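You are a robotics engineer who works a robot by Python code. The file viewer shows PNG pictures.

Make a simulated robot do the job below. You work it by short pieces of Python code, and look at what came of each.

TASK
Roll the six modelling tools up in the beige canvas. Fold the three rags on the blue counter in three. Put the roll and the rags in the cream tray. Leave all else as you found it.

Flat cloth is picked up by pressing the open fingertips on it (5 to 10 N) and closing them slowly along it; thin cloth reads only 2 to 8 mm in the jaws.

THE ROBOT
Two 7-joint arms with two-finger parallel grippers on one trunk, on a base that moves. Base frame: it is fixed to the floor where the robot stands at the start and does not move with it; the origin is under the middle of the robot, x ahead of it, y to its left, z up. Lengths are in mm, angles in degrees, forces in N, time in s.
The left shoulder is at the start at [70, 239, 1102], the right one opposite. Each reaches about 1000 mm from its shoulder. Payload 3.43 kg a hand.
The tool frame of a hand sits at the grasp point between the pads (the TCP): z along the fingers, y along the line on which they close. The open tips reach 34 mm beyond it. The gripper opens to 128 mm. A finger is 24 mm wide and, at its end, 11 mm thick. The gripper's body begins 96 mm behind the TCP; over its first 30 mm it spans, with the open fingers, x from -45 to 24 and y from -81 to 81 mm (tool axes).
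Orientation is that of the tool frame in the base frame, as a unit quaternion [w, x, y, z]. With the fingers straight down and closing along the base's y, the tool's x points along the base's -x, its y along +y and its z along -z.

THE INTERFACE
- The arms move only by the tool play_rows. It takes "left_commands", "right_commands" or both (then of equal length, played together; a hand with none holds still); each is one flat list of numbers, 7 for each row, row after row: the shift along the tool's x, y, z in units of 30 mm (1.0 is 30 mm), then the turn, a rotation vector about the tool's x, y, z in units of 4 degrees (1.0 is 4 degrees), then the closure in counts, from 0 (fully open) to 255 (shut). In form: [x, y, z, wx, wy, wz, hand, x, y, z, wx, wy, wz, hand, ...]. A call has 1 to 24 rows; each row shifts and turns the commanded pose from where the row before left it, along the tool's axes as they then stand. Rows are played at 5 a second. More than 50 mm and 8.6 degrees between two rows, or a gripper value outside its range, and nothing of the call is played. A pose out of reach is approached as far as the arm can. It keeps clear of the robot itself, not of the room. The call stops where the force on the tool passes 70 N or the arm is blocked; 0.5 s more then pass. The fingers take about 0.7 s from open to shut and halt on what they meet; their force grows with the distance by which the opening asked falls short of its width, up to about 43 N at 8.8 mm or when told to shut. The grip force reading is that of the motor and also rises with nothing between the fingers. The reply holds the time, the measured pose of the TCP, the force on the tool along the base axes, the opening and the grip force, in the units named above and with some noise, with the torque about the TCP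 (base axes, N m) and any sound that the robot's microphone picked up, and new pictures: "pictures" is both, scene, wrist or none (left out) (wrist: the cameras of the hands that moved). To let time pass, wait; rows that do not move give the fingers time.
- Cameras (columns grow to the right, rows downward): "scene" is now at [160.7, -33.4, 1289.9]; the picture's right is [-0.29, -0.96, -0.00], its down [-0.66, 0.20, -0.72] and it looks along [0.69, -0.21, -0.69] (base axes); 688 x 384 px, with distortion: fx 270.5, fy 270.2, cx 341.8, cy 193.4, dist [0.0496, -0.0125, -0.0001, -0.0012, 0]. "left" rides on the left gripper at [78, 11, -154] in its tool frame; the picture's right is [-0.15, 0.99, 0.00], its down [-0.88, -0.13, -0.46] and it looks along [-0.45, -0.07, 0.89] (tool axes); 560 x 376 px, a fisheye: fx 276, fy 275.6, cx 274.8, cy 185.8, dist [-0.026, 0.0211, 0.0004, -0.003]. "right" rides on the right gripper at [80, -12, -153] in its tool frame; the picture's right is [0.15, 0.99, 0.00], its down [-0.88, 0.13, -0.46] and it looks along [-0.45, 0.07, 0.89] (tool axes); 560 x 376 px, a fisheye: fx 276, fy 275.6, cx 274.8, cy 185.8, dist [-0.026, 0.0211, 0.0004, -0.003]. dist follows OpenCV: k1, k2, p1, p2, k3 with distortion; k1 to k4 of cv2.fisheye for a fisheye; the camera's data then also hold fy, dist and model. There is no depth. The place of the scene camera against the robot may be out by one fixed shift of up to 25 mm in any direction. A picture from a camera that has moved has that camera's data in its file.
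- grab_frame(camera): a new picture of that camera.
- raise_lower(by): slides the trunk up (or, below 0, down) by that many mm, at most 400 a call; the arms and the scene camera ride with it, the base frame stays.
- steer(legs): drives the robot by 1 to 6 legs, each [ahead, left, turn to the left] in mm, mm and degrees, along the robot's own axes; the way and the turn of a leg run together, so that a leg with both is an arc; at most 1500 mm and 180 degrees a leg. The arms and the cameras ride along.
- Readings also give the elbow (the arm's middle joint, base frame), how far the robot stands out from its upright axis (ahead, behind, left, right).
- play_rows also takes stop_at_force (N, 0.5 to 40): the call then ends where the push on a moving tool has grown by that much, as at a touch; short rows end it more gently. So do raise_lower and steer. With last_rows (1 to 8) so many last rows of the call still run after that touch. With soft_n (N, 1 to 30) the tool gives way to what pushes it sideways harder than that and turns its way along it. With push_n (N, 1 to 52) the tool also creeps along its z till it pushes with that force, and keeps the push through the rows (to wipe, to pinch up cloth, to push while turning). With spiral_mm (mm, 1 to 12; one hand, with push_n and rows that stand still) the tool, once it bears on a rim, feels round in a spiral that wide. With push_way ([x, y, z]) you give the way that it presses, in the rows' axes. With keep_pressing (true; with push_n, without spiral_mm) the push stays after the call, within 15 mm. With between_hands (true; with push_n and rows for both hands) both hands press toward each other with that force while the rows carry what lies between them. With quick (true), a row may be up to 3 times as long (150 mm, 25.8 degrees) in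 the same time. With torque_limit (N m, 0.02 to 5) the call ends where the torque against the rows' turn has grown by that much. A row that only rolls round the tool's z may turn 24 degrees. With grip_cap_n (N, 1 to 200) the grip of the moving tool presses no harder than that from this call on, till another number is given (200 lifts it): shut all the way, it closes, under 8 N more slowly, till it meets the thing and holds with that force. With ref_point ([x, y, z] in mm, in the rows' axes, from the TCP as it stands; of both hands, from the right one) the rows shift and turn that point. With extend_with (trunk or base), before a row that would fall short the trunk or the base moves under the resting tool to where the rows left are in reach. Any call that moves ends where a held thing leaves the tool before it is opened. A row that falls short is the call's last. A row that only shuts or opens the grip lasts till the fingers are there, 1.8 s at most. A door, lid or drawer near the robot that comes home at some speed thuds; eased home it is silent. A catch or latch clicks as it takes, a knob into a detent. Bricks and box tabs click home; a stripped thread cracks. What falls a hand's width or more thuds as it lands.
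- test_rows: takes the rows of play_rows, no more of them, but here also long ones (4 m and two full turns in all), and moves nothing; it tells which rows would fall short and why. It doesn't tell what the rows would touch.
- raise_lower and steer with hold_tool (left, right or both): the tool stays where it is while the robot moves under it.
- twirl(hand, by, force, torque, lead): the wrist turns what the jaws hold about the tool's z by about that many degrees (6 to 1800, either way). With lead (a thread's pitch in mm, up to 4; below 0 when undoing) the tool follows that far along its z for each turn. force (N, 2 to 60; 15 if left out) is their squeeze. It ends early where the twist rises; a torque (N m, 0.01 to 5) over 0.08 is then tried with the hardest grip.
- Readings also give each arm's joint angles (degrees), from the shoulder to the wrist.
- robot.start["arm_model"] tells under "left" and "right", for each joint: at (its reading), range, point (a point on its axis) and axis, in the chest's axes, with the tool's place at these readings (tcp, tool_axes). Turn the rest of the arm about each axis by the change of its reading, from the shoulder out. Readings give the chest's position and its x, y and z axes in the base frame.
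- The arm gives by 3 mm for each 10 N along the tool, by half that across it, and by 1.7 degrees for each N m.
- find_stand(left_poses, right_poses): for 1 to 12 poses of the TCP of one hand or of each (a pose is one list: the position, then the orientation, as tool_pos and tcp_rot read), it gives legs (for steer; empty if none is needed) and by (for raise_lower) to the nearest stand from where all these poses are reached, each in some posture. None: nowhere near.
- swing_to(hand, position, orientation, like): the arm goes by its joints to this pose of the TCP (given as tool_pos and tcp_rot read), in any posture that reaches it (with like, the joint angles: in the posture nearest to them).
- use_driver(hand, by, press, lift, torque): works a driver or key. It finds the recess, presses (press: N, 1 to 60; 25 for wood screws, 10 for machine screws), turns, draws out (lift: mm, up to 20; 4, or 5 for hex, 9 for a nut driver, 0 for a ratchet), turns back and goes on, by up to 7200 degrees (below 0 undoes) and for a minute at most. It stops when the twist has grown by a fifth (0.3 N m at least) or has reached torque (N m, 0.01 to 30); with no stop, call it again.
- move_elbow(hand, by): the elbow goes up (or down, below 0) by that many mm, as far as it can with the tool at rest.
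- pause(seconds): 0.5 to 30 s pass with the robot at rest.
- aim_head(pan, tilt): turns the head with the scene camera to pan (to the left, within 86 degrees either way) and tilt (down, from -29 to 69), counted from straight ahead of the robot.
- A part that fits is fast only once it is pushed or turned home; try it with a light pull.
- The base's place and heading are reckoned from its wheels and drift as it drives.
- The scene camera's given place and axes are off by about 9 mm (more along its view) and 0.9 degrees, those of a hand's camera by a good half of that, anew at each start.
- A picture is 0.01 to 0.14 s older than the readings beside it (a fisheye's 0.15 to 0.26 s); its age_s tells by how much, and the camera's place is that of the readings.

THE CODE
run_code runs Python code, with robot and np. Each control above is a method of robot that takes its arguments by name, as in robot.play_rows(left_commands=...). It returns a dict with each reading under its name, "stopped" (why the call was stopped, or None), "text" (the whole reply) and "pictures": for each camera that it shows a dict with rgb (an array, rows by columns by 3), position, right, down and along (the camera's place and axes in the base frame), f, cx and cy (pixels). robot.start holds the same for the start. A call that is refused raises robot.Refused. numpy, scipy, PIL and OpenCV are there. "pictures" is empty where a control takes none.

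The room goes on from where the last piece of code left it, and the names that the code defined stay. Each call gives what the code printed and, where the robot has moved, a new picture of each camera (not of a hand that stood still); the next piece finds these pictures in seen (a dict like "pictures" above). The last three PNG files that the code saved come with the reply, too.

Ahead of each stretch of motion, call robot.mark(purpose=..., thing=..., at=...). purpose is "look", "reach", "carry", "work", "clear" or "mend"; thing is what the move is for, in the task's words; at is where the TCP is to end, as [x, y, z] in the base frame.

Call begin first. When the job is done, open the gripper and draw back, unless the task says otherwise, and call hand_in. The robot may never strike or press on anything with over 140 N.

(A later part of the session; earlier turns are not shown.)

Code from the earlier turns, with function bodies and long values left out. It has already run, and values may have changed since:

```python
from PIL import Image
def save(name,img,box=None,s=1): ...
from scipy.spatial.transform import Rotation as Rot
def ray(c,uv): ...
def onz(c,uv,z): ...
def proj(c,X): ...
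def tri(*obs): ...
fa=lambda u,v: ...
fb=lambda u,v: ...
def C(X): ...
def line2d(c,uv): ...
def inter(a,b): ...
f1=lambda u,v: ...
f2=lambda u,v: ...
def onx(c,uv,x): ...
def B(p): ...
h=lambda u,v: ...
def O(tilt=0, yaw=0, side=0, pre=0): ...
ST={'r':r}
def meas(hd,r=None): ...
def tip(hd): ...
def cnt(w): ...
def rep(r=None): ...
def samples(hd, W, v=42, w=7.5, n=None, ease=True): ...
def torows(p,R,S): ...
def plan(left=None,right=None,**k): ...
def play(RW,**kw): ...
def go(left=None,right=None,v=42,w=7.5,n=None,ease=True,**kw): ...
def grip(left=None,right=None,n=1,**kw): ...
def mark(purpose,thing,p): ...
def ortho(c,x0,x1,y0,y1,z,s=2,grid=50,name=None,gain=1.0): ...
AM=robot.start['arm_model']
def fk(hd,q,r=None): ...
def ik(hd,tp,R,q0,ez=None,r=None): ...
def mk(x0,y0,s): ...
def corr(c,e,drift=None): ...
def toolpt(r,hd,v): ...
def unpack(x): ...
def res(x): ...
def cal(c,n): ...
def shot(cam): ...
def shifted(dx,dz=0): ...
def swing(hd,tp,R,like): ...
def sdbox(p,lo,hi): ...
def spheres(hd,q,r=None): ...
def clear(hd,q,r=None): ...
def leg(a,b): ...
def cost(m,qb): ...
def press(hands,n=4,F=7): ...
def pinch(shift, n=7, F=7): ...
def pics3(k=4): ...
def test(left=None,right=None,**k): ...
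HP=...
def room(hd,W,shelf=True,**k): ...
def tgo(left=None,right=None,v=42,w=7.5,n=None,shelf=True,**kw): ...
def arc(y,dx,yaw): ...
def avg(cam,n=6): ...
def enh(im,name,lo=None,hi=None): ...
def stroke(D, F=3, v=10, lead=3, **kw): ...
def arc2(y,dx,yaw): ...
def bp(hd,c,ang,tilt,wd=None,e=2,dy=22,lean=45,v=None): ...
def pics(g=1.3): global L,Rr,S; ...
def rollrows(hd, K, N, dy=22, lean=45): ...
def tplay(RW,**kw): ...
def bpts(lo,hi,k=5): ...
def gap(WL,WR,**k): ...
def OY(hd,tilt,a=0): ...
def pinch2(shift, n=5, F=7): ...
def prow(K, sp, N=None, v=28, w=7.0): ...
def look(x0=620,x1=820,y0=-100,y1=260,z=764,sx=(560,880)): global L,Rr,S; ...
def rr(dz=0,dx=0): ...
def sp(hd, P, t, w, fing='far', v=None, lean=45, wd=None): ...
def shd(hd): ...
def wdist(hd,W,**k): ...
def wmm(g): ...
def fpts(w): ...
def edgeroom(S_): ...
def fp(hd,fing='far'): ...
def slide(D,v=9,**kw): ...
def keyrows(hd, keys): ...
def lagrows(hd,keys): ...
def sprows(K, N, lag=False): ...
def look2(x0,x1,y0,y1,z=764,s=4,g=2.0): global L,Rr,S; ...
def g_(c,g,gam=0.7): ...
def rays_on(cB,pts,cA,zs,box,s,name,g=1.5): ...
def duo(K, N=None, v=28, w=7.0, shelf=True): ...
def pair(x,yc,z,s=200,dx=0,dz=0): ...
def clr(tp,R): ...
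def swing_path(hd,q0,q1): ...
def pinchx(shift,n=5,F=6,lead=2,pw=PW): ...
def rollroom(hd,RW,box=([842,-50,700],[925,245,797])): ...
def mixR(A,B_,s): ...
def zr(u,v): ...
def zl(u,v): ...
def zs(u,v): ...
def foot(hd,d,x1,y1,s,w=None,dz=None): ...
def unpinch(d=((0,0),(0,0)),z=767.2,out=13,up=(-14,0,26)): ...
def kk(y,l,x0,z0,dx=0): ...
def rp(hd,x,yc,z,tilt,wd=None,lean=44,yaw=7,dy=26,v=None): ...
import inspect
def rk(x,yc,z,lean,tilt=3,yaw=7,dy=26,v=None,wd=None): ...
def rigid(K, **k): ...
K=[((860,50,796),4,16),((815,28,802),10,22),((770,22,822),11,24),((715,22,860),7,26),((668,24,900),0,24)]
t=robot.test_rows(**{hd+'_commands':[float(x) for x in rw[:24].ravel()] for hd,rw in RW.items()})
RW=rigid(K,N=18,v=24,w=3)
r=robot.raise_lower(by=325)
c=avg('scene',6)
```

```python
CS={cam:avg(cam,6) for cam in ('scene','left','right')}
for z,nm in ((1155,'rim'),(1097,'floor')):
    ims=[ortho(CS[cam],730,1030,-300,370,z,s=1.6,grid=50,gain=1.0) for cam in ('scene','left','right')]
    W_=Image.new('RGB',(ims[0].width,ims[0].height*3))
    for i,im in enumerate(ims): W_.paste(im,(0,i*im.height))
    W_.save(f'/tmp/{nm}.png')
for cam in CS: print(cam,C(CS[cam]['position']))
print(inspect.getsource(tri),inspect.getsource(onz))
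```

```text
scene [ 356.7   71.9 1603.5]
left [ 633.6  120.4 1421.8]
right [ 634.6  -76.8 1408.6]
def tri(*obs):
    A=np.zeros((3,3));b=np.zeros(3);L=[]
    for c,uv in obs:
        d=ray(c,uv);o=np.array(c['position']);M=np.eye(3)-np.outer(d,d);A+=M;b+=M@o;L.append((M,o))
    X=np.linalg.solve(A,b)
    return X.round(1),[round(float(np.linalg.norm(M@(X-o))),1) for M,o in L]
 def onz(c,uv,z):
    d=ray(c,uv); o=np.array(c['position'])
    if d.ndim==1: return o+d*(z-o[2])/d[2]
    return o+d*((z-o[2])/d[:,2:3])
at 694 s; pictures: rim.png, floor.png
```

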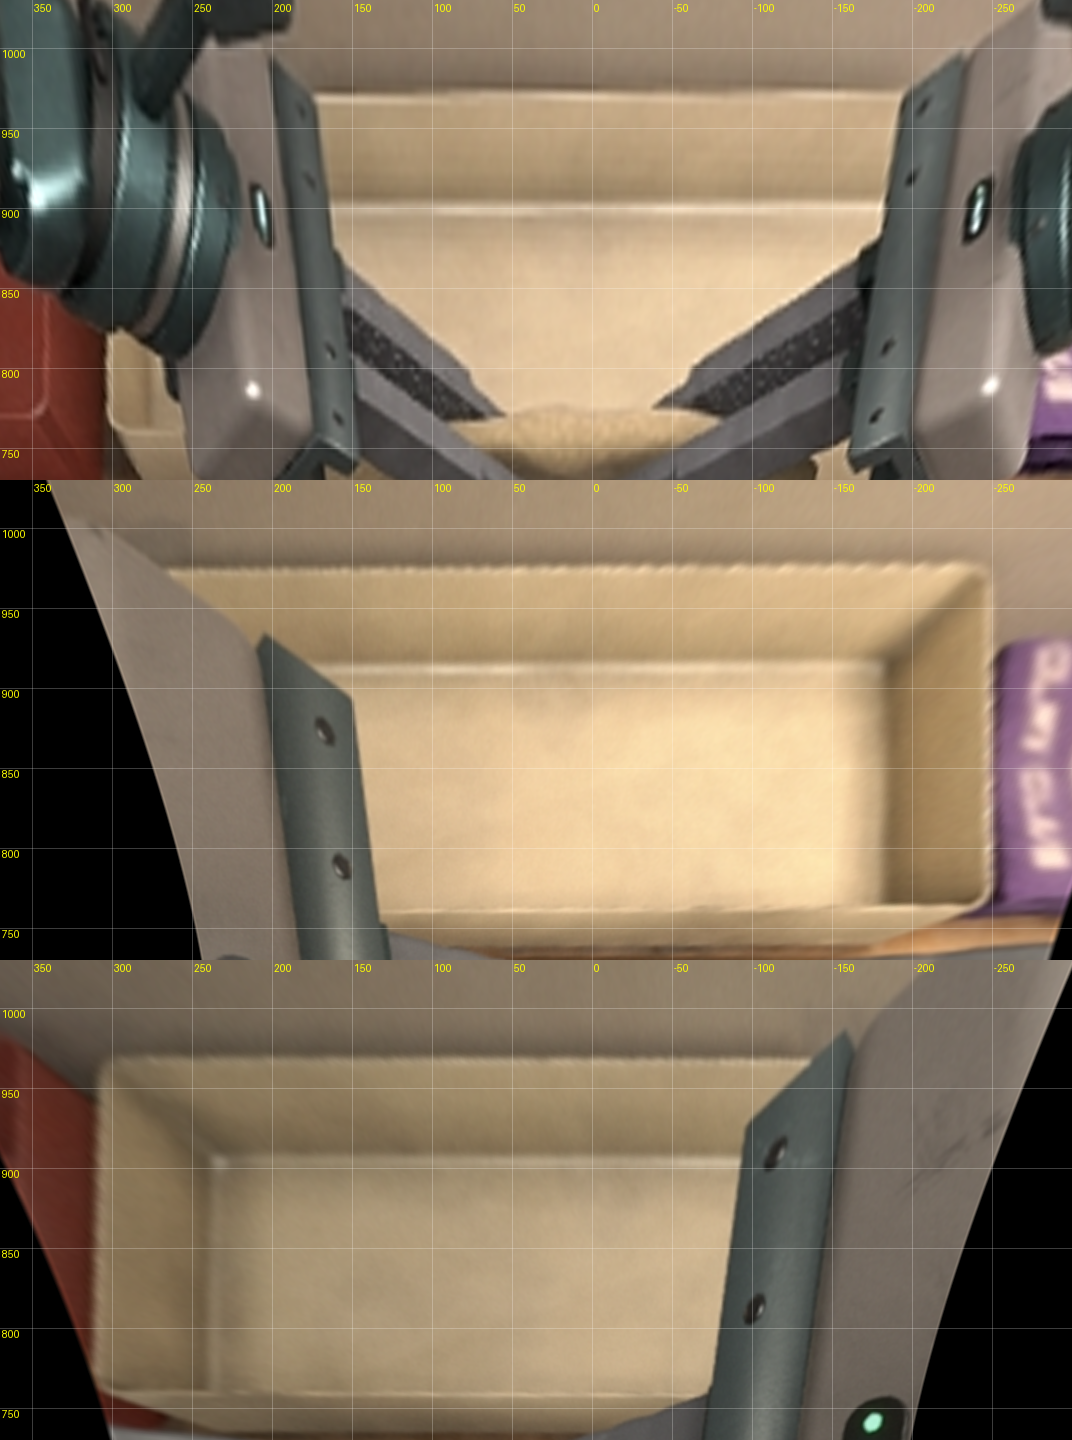

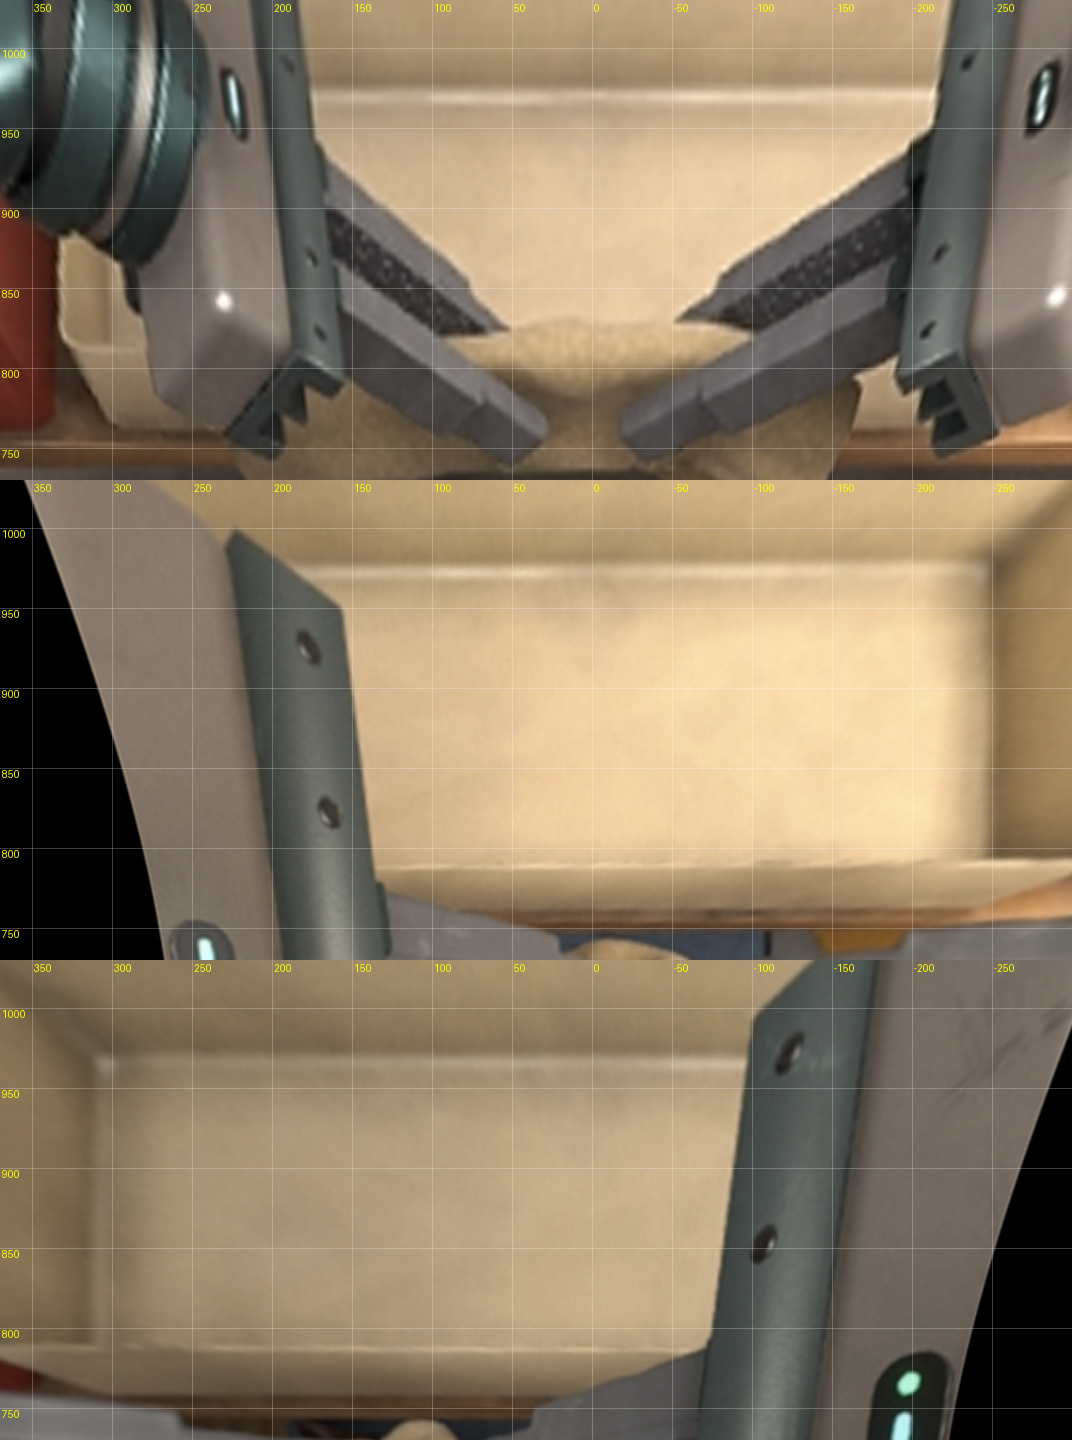

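```python
cl=dict(CS['scene']); cl['position']=np.array(CS['scene']['position'])-[0,0,325]
for nm,uv,(xh,zh),cams in (('near rim',(350,40.5),(760,1155),None),('far rim',(350,2.7),(970,1155),None),('near foot',(350,82),(762,1097),None),('shelf front top',(350,87),(750,1097),None)):
    a=C(onz(cl,uv,1100)); o=C(cl['position'])
    for cam in ('scene','left','right'):
        oh=C(CS[cam]['position'])
        A=np.array([[a[0]-o[0],-(xh-oh[0])],[a[2]-o[2],-(zh-oh[2])]]); s=np.linalg.solve(A,[oh[0]-o[0],oh[2]-o[2]])
        print(nm,cam,(o+(a-o)*s[0]).round(0))
for cam in ('left','right'):
    c=CS[cam]; save(f'/tmp/{cam}_a.png',c['rgb'],s=2)
```

```text
near rim scene [ 753.   60. 1163.]
near rim left [ 757.   59. 1162.]
near rim right [ 757.   59. 1162.]
far rim scene [ 958.   54. 1164.]
far rim left [ 959.   54. 1164.]
far rim right [ 958.   54. 1164.]
near foot scene [ 753.   59. 1109.]
near foot left [ 758.   59. 1106.]
near foot right [ 758.   59. 1106.]
shelf front top scene [ 743.   59. 1106.]
shelf front top left [ 748.   59. 1104.]
shelf front top right [ 747.   59. 1104.]
at 694 s; pictures: left_a.png, right_a.png
```

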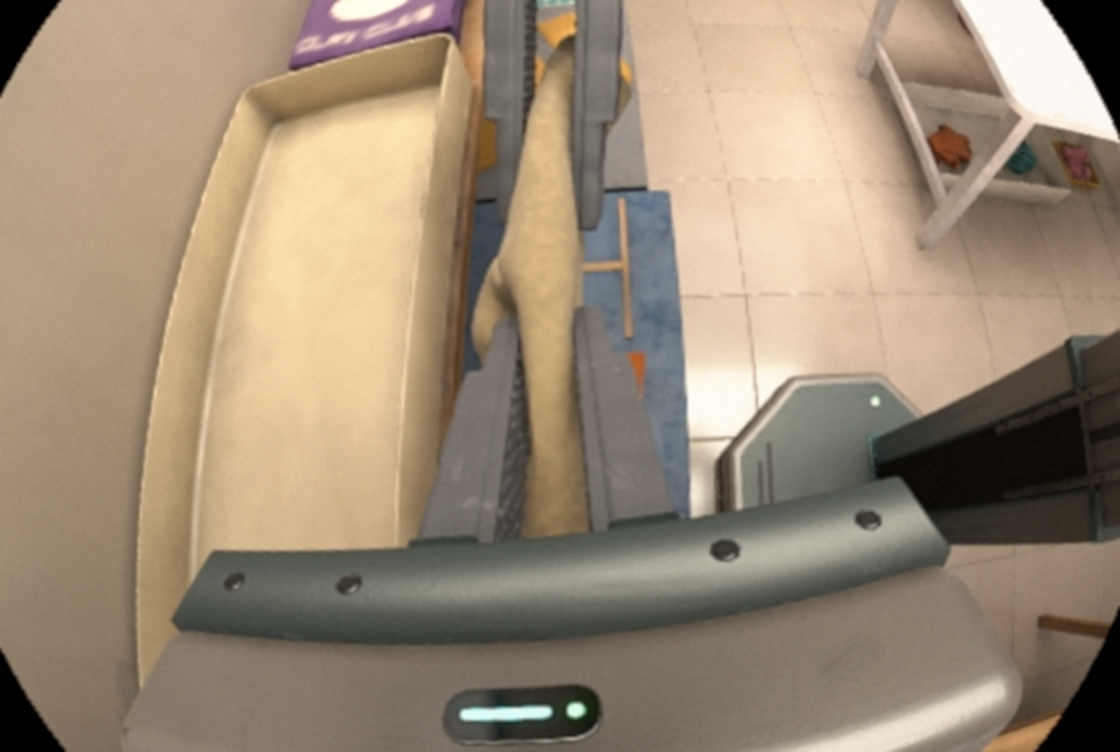

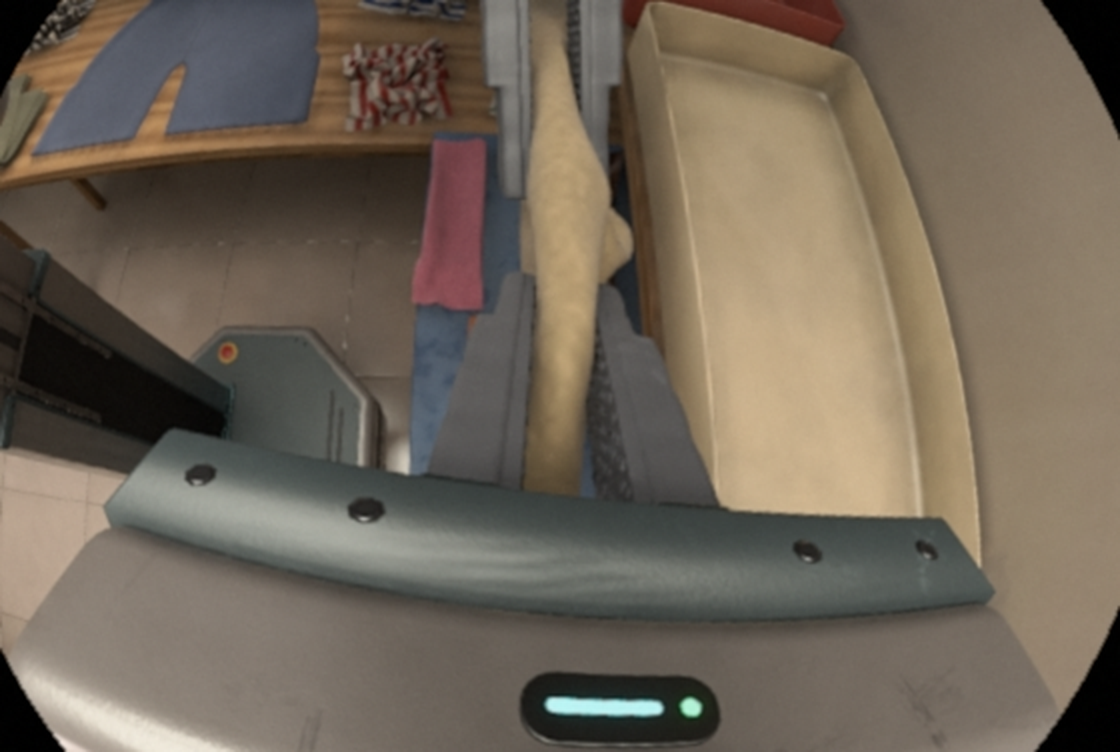

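```python
a=C(onz(cl,(350,100.5),1100)); o=C(cl['position']); print('shelf underside',o[2]+(a[2]-o[2])*(746-o[0])/(a[0]-o[0]))
SH=([745,-1500,1072],[1000,1500,1165])
K=[((715,24,1242),0,22),((785,24,1243),-2,24),((832,24,1212),-5,22),((838,24,1174),-6,18),((814,24,1149),-6,12)]
RW=rigid(K,v=22,w=3,shelf=False)
mark('carry','the canvas roll',[814,24,1149])
r=tplay(RW,grip_cap_n=14); rep()
c=avg('scene',4); save('/tmp/scene_a.png',c['rgb'],box=(230,90,500,250),s=4)
```

```text
shelf underside 1083.85
[ 715.   50. 1241.] (206, 133) (206, 134) max x 780
[ 784.   50. 1242.] (200, 130) (201, 130) max x 854
[ 831.   50. 1211.] (170, 99) (171, 100) max x 907
[ 837.   50. 1173.] (133, 61) (133, 62) max x 915
[ 813.   50. 1148.] (108, 36) (108, 37) max x 891
left shelf 36 edge (np.float64(379.4), 440) wrist dist 412
right shelf 37 edge (np.float64(380.5), 441) wrist dist 404
14 rows; gap 127 spacing 51 51
t 698.1 stopped: None
  left tip [ 814.6   50.9 1149. ] z [ 0.05 -0.69 -0.73] y [-0.99 -0.13  0.05] F [-0.5  3.2 -0.1] open 17.6 gf 13.2 elb [ 604.  503. 1270.] q [69, 30, -65, 96, -88, 66, -23]
  right tip [ 8.1540e+02 -8.0000e-01  1.1499e+03] z [ 0.05  0.69 -0.72] y [ 0.99 -0.12 -0.04] F [1.8 0.3 1.1] open 17.2 gf 12.1 elb [ 565. -430. 1303.] q [72, 42, -70, 98, -77, 63, -34]
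  >> ["left joints allow a turn about the tool's z of: [140.0, -200.0]", "right joints allow a turn about the tool's z of: [260.0, -140.0]"]
at 698 s; pictures: scene, right, left, scene_a.png
```

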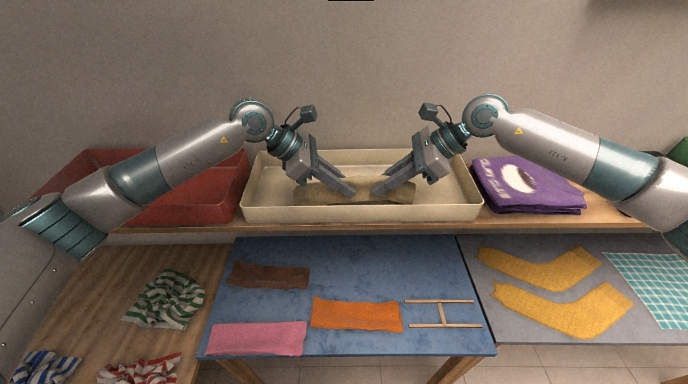

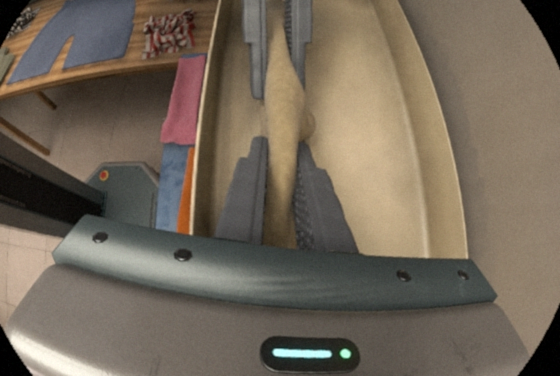

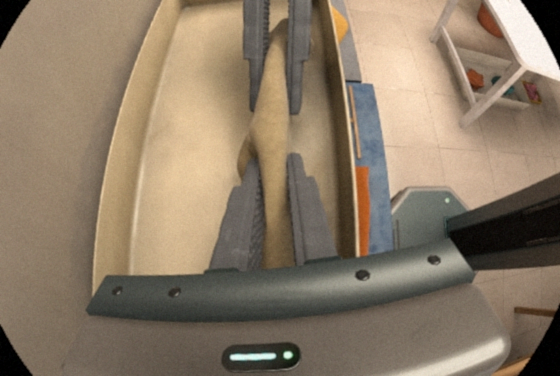

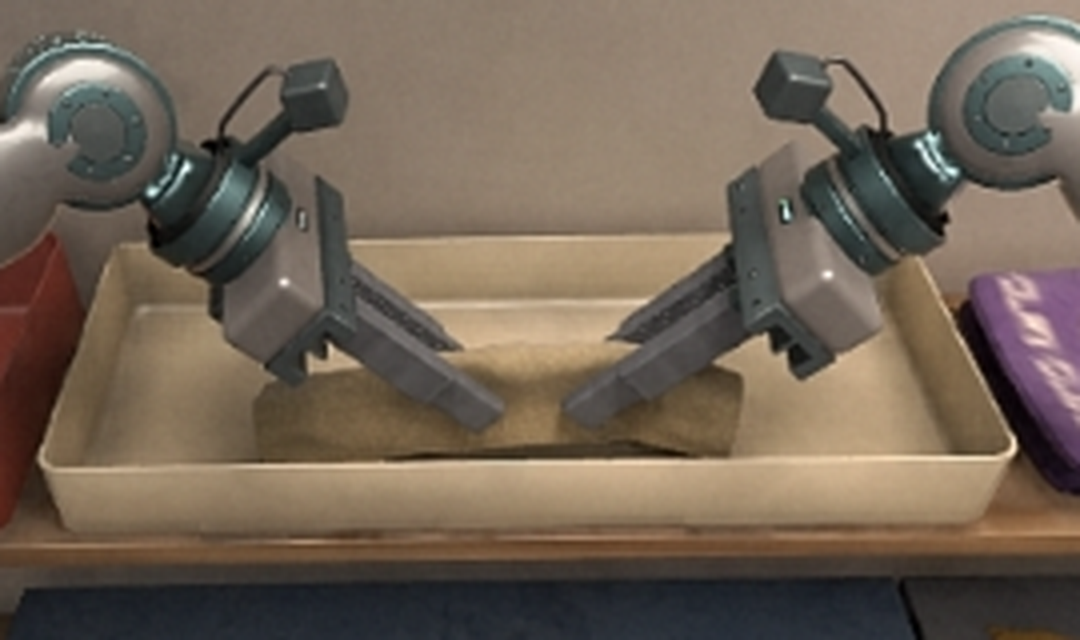

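```python
RW=rigid([((823,25,1130),0,3)],v=3,w=3,shelf=False)
mark('carry','the canvas roll',[823,25,1130])
r=tplay(RW,grip_cap_n=14,stop_at_force=6); rep()
c=avg('scene',4); save('/tmp/scene_a.png',c['rgb'],box=(230,90,500,250),s=4)
```

```text
[ 823.   51. 1130.] (89, 17) (89, 18) max x 900
left shelf 17 edge (np.float64(360.4), 421) wrist dist 569
right shelf 18 edge (np.float64(361.4), 422) wrist dist 563
9 rows; gap 128 spacing 52 52
t 700.3 stopped: None
  left tip [ 822.    50.6 1130.9] z [ 0.05 -0.68 -0.73] y [-0.99 -0.13  0.05] F [-2.2  4.1  2.1] open 17.6 gf 12.6 elb [ 603.  500. 1261.] q [68, 30, -65, 94, -88, 65, -26]
  right tip [ 8.2270e+02 -1.0000e+00  1.1314e+03] z [ 0.05  0.69 -0.72] y [ 0.99 -0.12 -0.04] F [1.9 0.  1.3] open 17.2 gf 11.9 elb [ 566. -425. 1293.] q [71, 41, -70, 96, -77, 62, -36]
  >> ["left joints allow a turn about the tool's z of: [140.0, -200.0]", "right joints allow a turn about the tool's z of: [260.0, -130.0]"]
at 700 s; pictures: scene, right, left, scene_a.png
```

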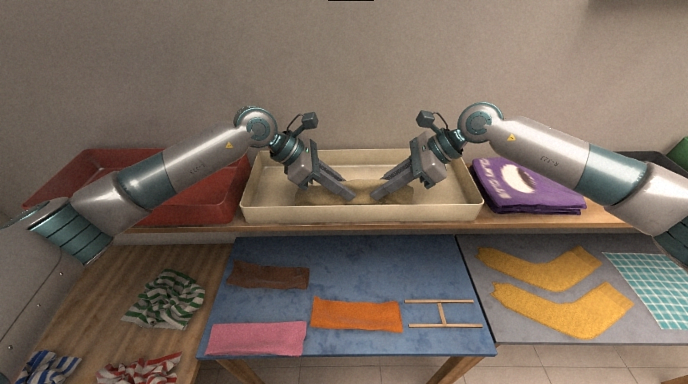

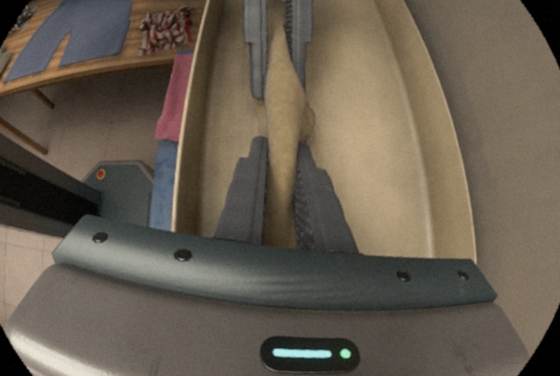

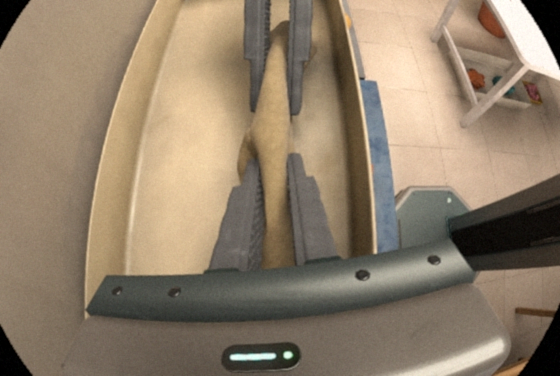

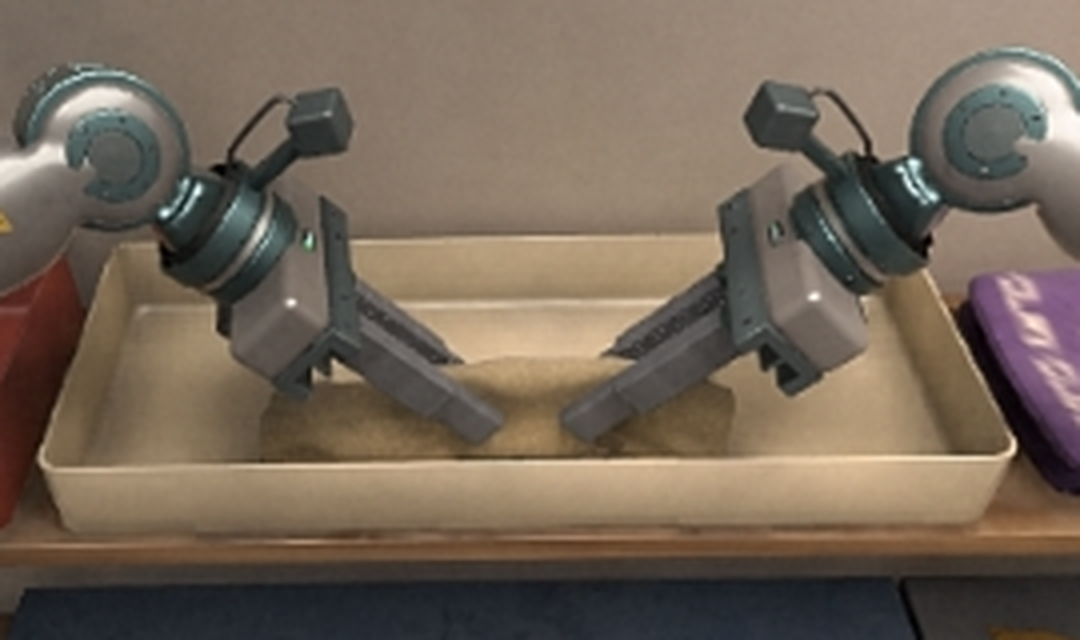

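```python
mark('clear','the canvas roll',[823,25,1126])
RW={}
for hd in ('left','right'):
    p,R=meas(hd); ws=[19,22,25,28,32,36,40,40]
    rw=np.zeros((len(ws),7)); rw[1:6,:3]=R.inv().apply([1.5,0,-5])/30/5; rw[:,6]=[cnt(w) for w in ws]; RW[hd]=rw
r=play(RW,grip_cap_n=200); rep()
c=avg('scene',4); save('/tmp/scene_a.png',c['rgb'],box=(230,90,500,250),s=4)
for cam in ('left','right'):
    c=avg(cam,6); save(f'/tmp/{cam}_a.png',c['rgb'],box=(150,0,420,300),s=3)
```

```text
t 702.9 stopped: None
  left tip [ 824.2   51.3 1125.1] z [ 0.05 -0.68 -0.73] y [-0.99 -0.13  0.05] F [-0.1  1.7  0.4] open 39.8 gf 0.1 elb [ 602.  499. 1258.] q [67, 30, -66, 94, -89, 65, -26]
  right tip [ 824.2   -1.3 1125.3] z [ 0.05  0.69 -0.72] y [ 0.99 -0.13 -0.05] F [0.2 1.8 1.4] open 39.8 gf 0.2 elb [ 566. -425. 1290.] q [70, 41, -71, 95, -78, 62, -36]
  >> ["left joints allow a turn about the tool's z of: [140.0, -200.0]", "right joints allow a turn about the tool's z of: [260.0, -130.0]"]
at 703 s; pictures: scene, right, left, scene_a.png, left_a.png, right_a.png
```

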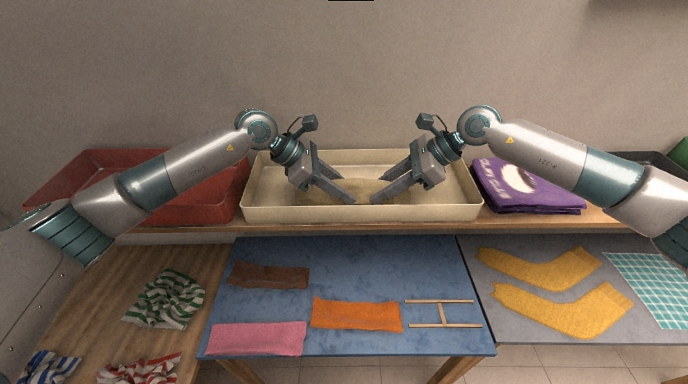

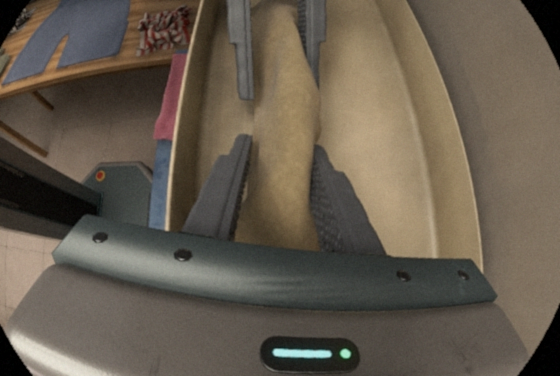

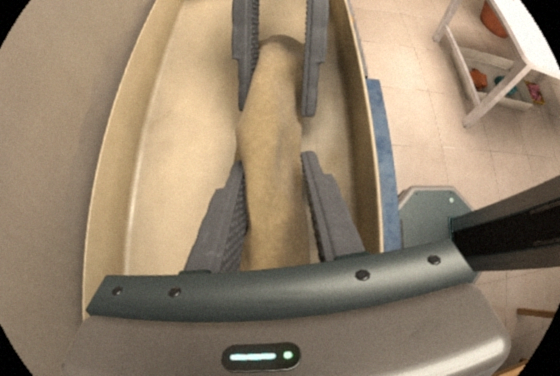

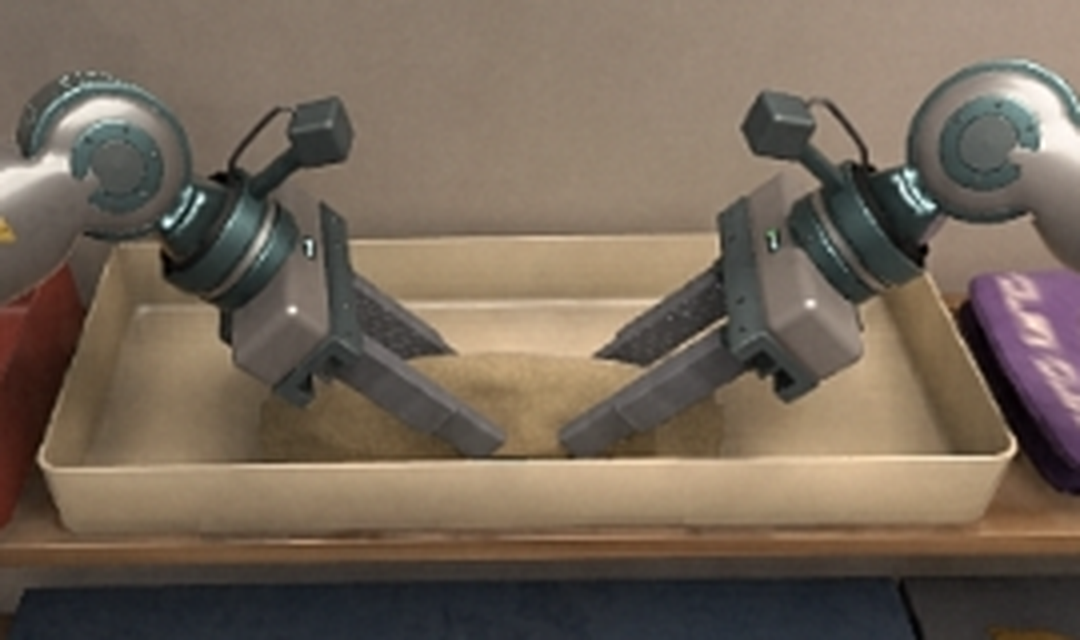

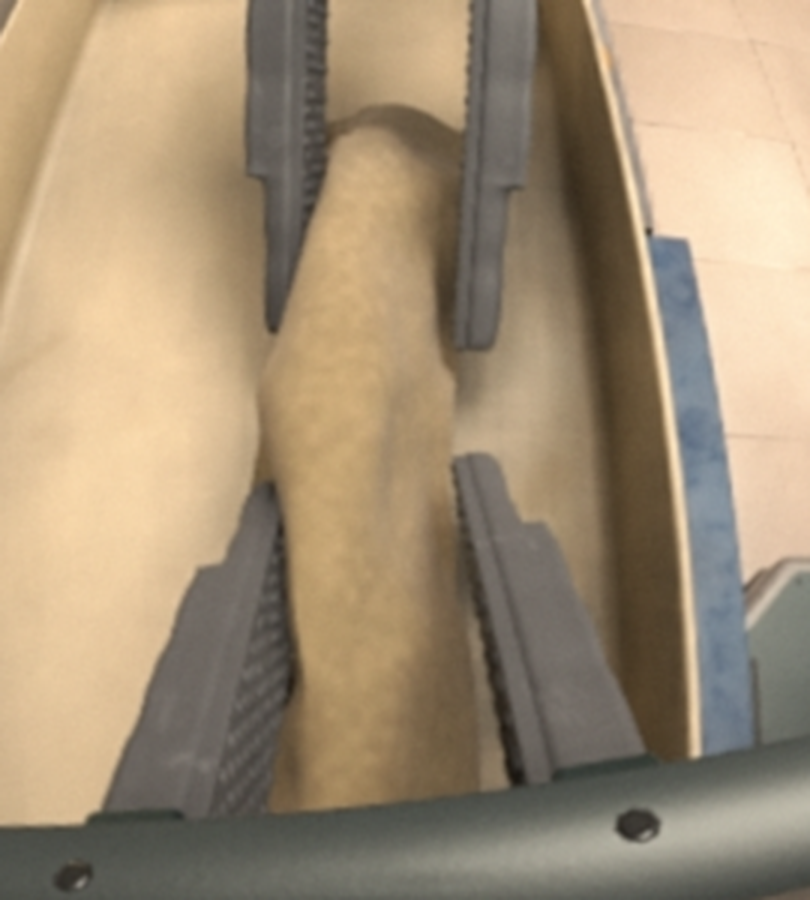

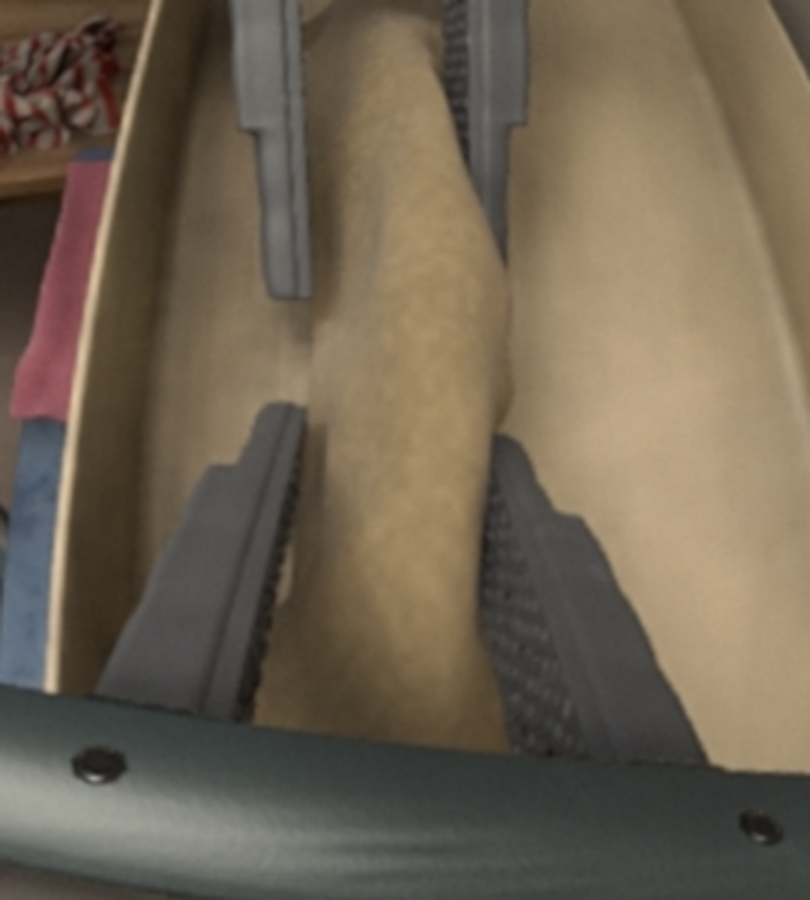

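```python
def cur(hd):
    p,R=meas(hd); return p+R.apply([0,0,34]),R
RW={}
for hd in ('left','right'):
    s=1 if hd=='left' else -1; t0,R=cur(hd)
    keys=[(t0+[2,0,0],R,46),(t0+[5,0,0.5],R,53),(t0+[8,0,1],R,60),(t0+[10,s*1,3],R,66),(t0+[11,s*4,10],R,68),(t0+[11,s*10,22],R,68),(t0+[9,s*20,40],R,68),(t0+[5,s*32,60],R,68),(t0+[0,s*42,76],R,68)]
    RW[hd]=keyrows(hd,keys)
mark('clear','the canvas roll',[824,25,1201])
r=tplay(RW); rep()
c=avg('scene',4); save('/tmp/scene_a.png',c['rgb'],box=(230,90,500,250),s=4)
ims=[ortho(avg(cam,6),740,970,-180,260,1122,s=2.4,grid=50,gain=1.1) for cam in ('left','right')]
W_=Image.new('RGB',(ims[0].width,ims[0].height*2)); W_.paste(ims[0],(0,0)); W_.paste(ims[1],(0,ims[0].height)); W_.save('/tmp/o.png')
```

```text
left edge room (np.float64(354.9), 417)
right edge room (np.float64(355.0), 416)
t 705.2 stopped: None
  left tip [ 824.3   93.8 1201. ] z [ 0.05 -0.68 -0.73] y [-0.99 -0.13  0.05] F [-0.9  2.4 -0.1] open 68.6 gf 0.1 elb [ 600.  527. 1298.] q [72, 34, -62, 96, -82, 71, -26]
  right tip [ 824.   -42.7 1201.7] z [ 0.06  0.68 -0.73] y [ 0.99 -0.13 -0.05] F [0.4 2.2 0.7] open 68.6 gf 0.1 elb [ 557. -448. 1328.] q [76, 45, -67, 96, -72, 69, -36]
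  >> ["left joints allow a turn about the tool's z of: [140.0, -200.0]", "right joints allow a turn about the tool's z of: [250.0, -130.0]"]
at 705 s; pictures: scene, right, left, scene_a.png, o.png
```

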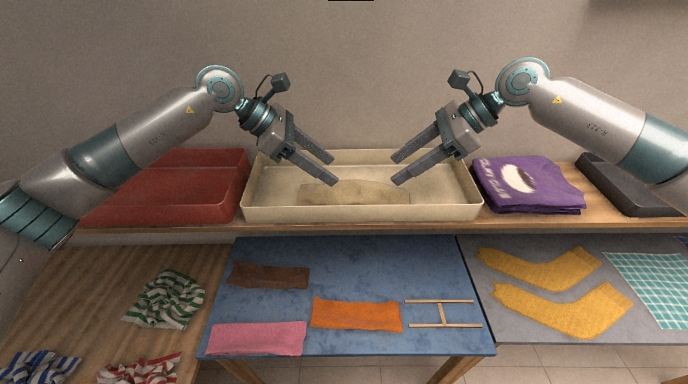

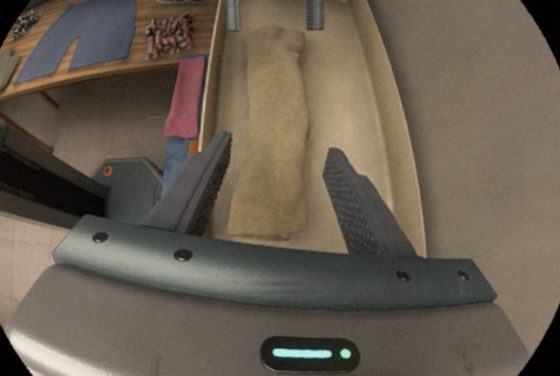

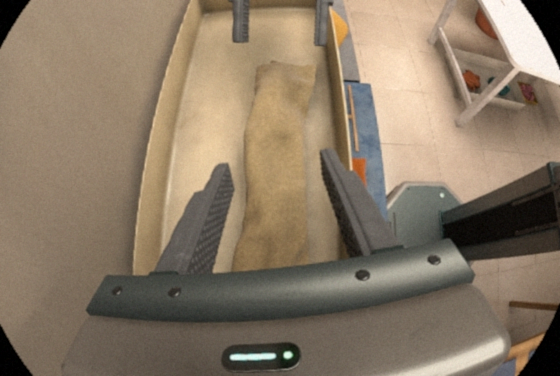

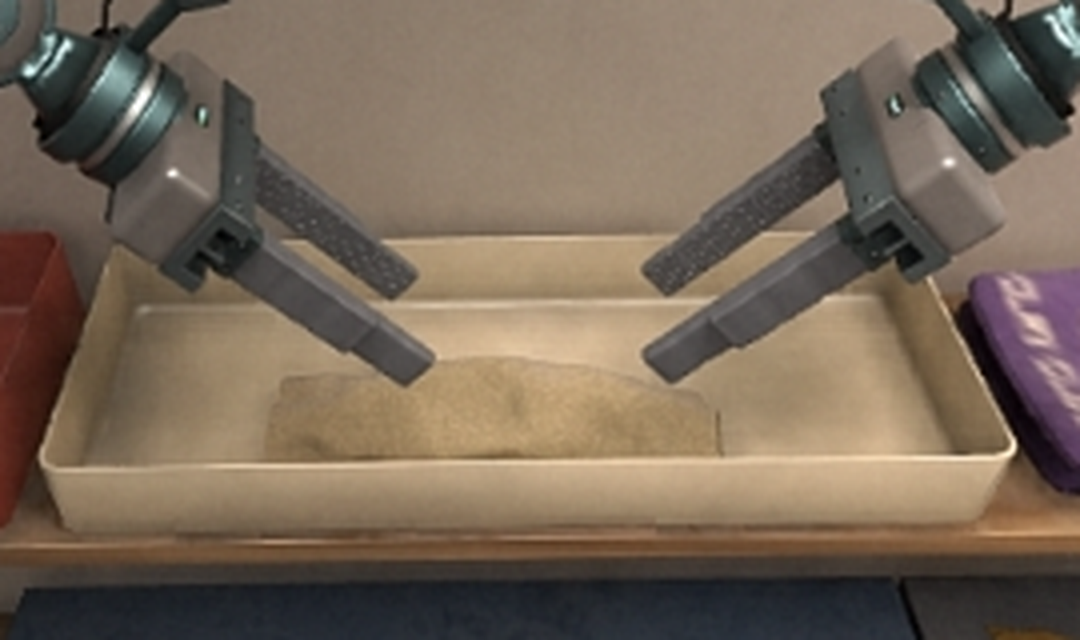

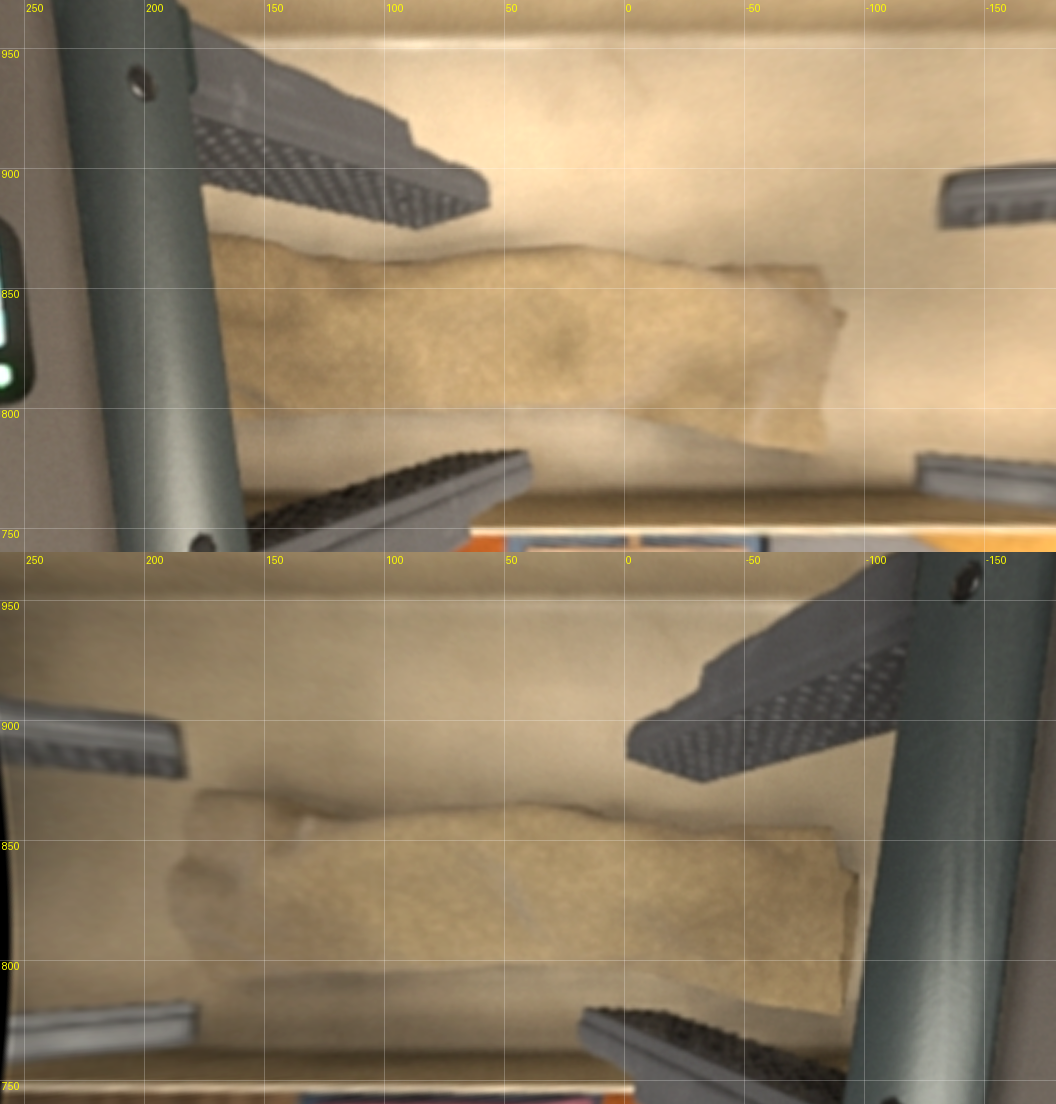

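```python
cR=avg('right',12); cL=avg('left',12); cS=avg('scene',12)
save('/tmp/right_a.png',np.clip((cR['rgb'].astype(float)-50)*2.0,0,255).astype(np.uint8),box=(220,10,340,130),s=8)
save('/tmp/left_a.png',np.clip((cL['rgb'].astype(float)-70)*1.7,0,255).astype(np.uint8),box=(210,160,330,280),s=8)
save('/tmp/scene_a.png',np.clip((cS['rgb'].astype(float)-50)*2.0,0,255).astype(np.uint8),box=(285,165,425,215),s=9)
```

```text
at 705 s; pictures: right_a.png, left_a.png, scene_a.png
```

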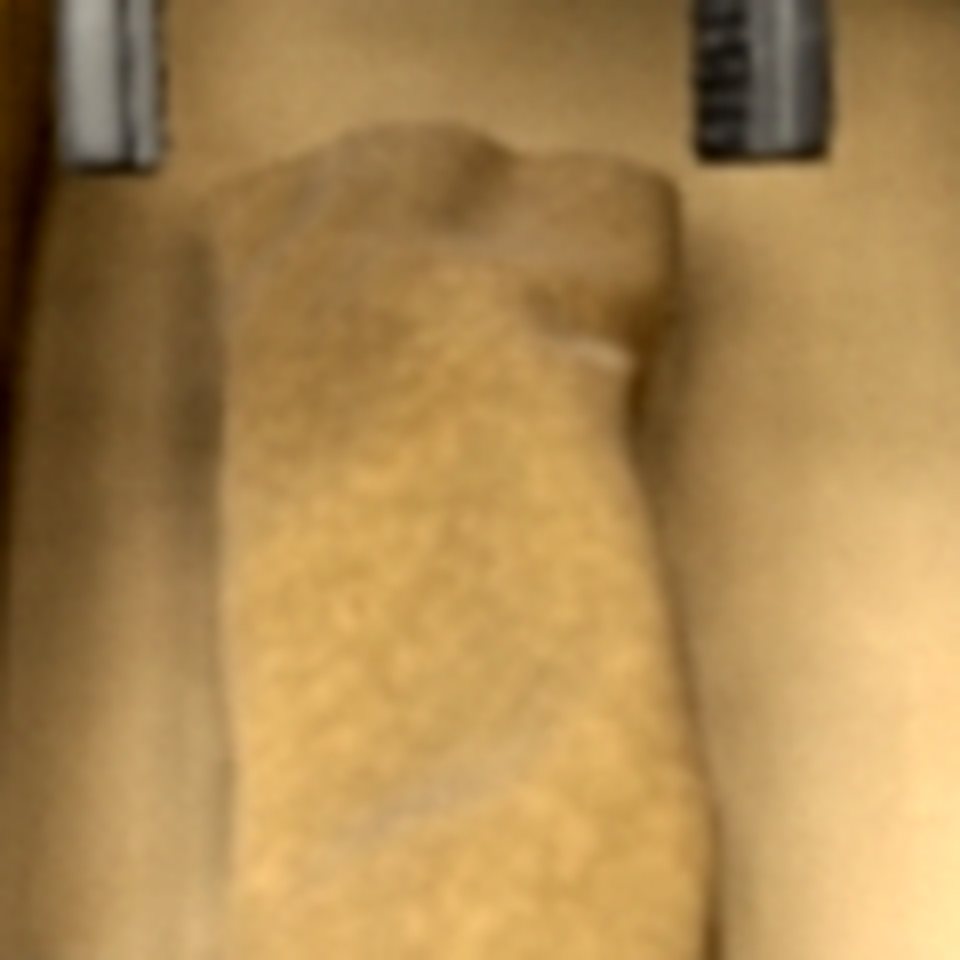

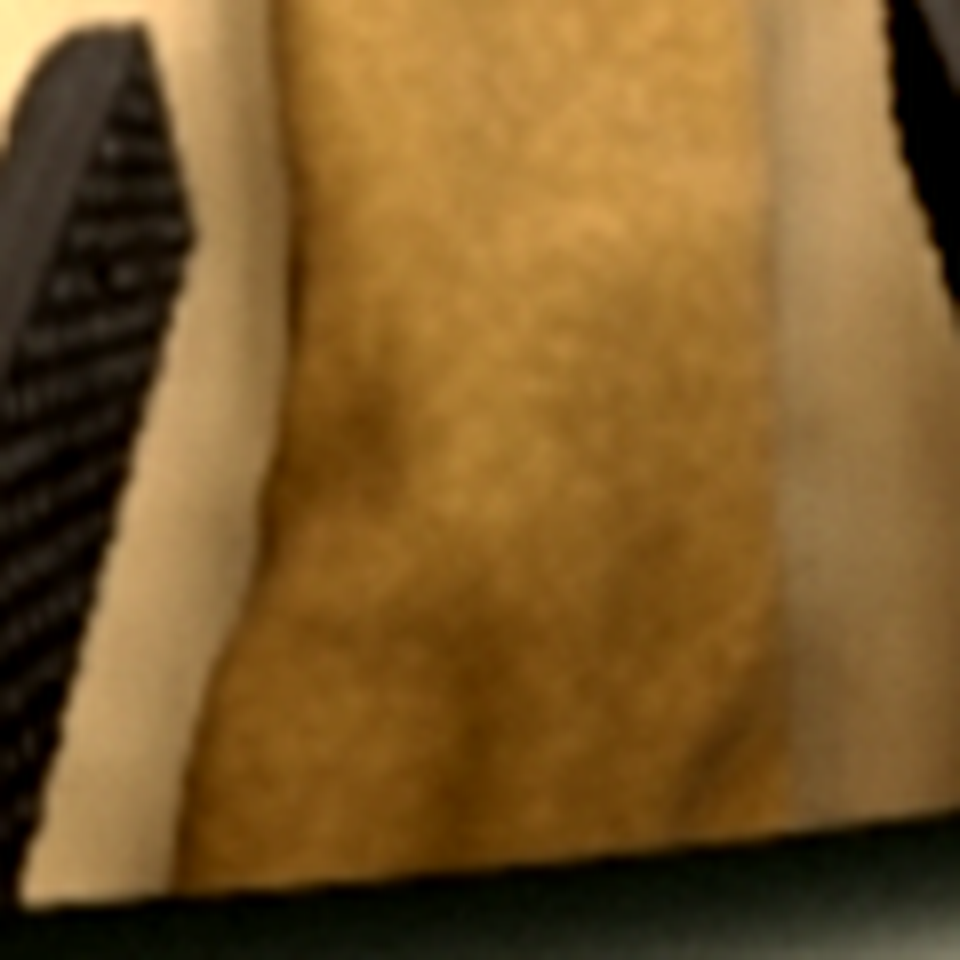

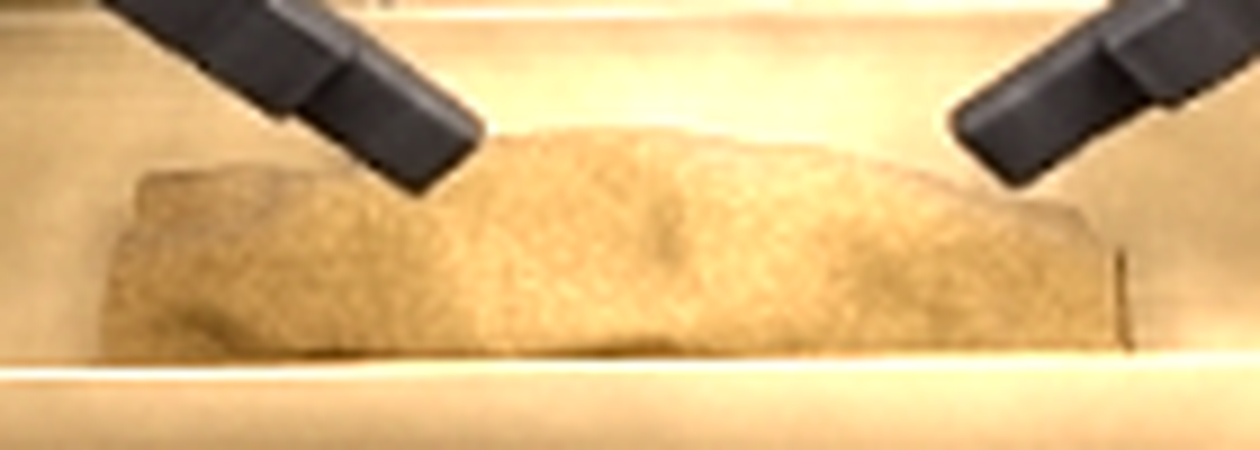

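```python
cS=avg('scene',10)
ortho(cS,560,900,-200,490,766,s=2,grid=50,name='/tmp/o.png',gain=1.2)
SH=([745,-1500,1076],[1000,1500,1165])
for hd,y in (('left',136),('right',-59)):
    q0=np.array(ST['r'][hd+'_joint angles']); print(hd,q0.round(),shd(hd).round())
    qs=q0
    for tp,t in (((690,y,1190),22),((655,y,1000),22),((674,y,800),12),((911,y,1115),22)):
        s=ik(hd,tp,OY(hd,t),qs); print(tp,s,clr(tp,OY(hd,t))); qs=s[0]
```

```text
left [ 72.  34. -62.  96. -82.  71. -26.] [ 241.  314. 1395.]
(690, 136, 1190) (array([  78.,   22.,  -68.,  130., -111.,  115.,   97.]), np.float64(0.0), array([ 643.,  448., 1320.]), array([ 589.,  136., 1440.])) (245, 175)
(655, 136, 1000) (array([  61.,   25.,  -86.,  131., -138.,  104.,   97.]), np.float64(0.0), array([ 594.,  469., 1204.]), array([ 554.,  136., 1250.])) (137, 65)
(674, 136, 800) (array([  50.,   24.,  -92.,  103., -142.,   80.,   84.]), np.float64(0.0), array([ 550.,  460., 1134.]), array([ 618.,  136., 1064.])) (56, 48)
(911, 136, 1115) (array([  78.,   20.,  -76.,   89., -122.,   90.,   65.]), np.float64(0.0), array([ 648.,  429., 1317.]), array([ 810.,  136., 1365.])) (128, 54)
right [ 76.  45. -67.  96. -72.  69. -36.] [ 242. -165. 1396.]
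(690, -59, 1190) (array([  80.,   35.,  -70.,  135., -108.,  108.,   92.]), np.float64(0.0), array([ 608., -383., 1346.]), array([ 589.,  -59., 1440.])) (245, 175)
(655, -59, 1000) (array([  61.,   37.,  -86.,  136., -138.,   98.,   93.]), np.float64(0.0), array([ 561., -396., 1225.]), array([ 554.,  -59., 1250.])) (137, 65)
(674, -59, 800) (array([  50.,   33.,  -92.,  107., -142.,   76.,   81.]), np.float64(0.0), array([ 529., -373., 1153.]), array([ 618.,  -59., 1064.])) (56, 48)
(911, -59, 1115) (array([  78.,   28.,  -77.,   93., -119.,   88.,   62.]), np.float64(0.0), array([ 627., -340., 1324.]), array([ 810.,  -59., 1365.])) (128, 54)
at 705 s; pictures: o.png
```

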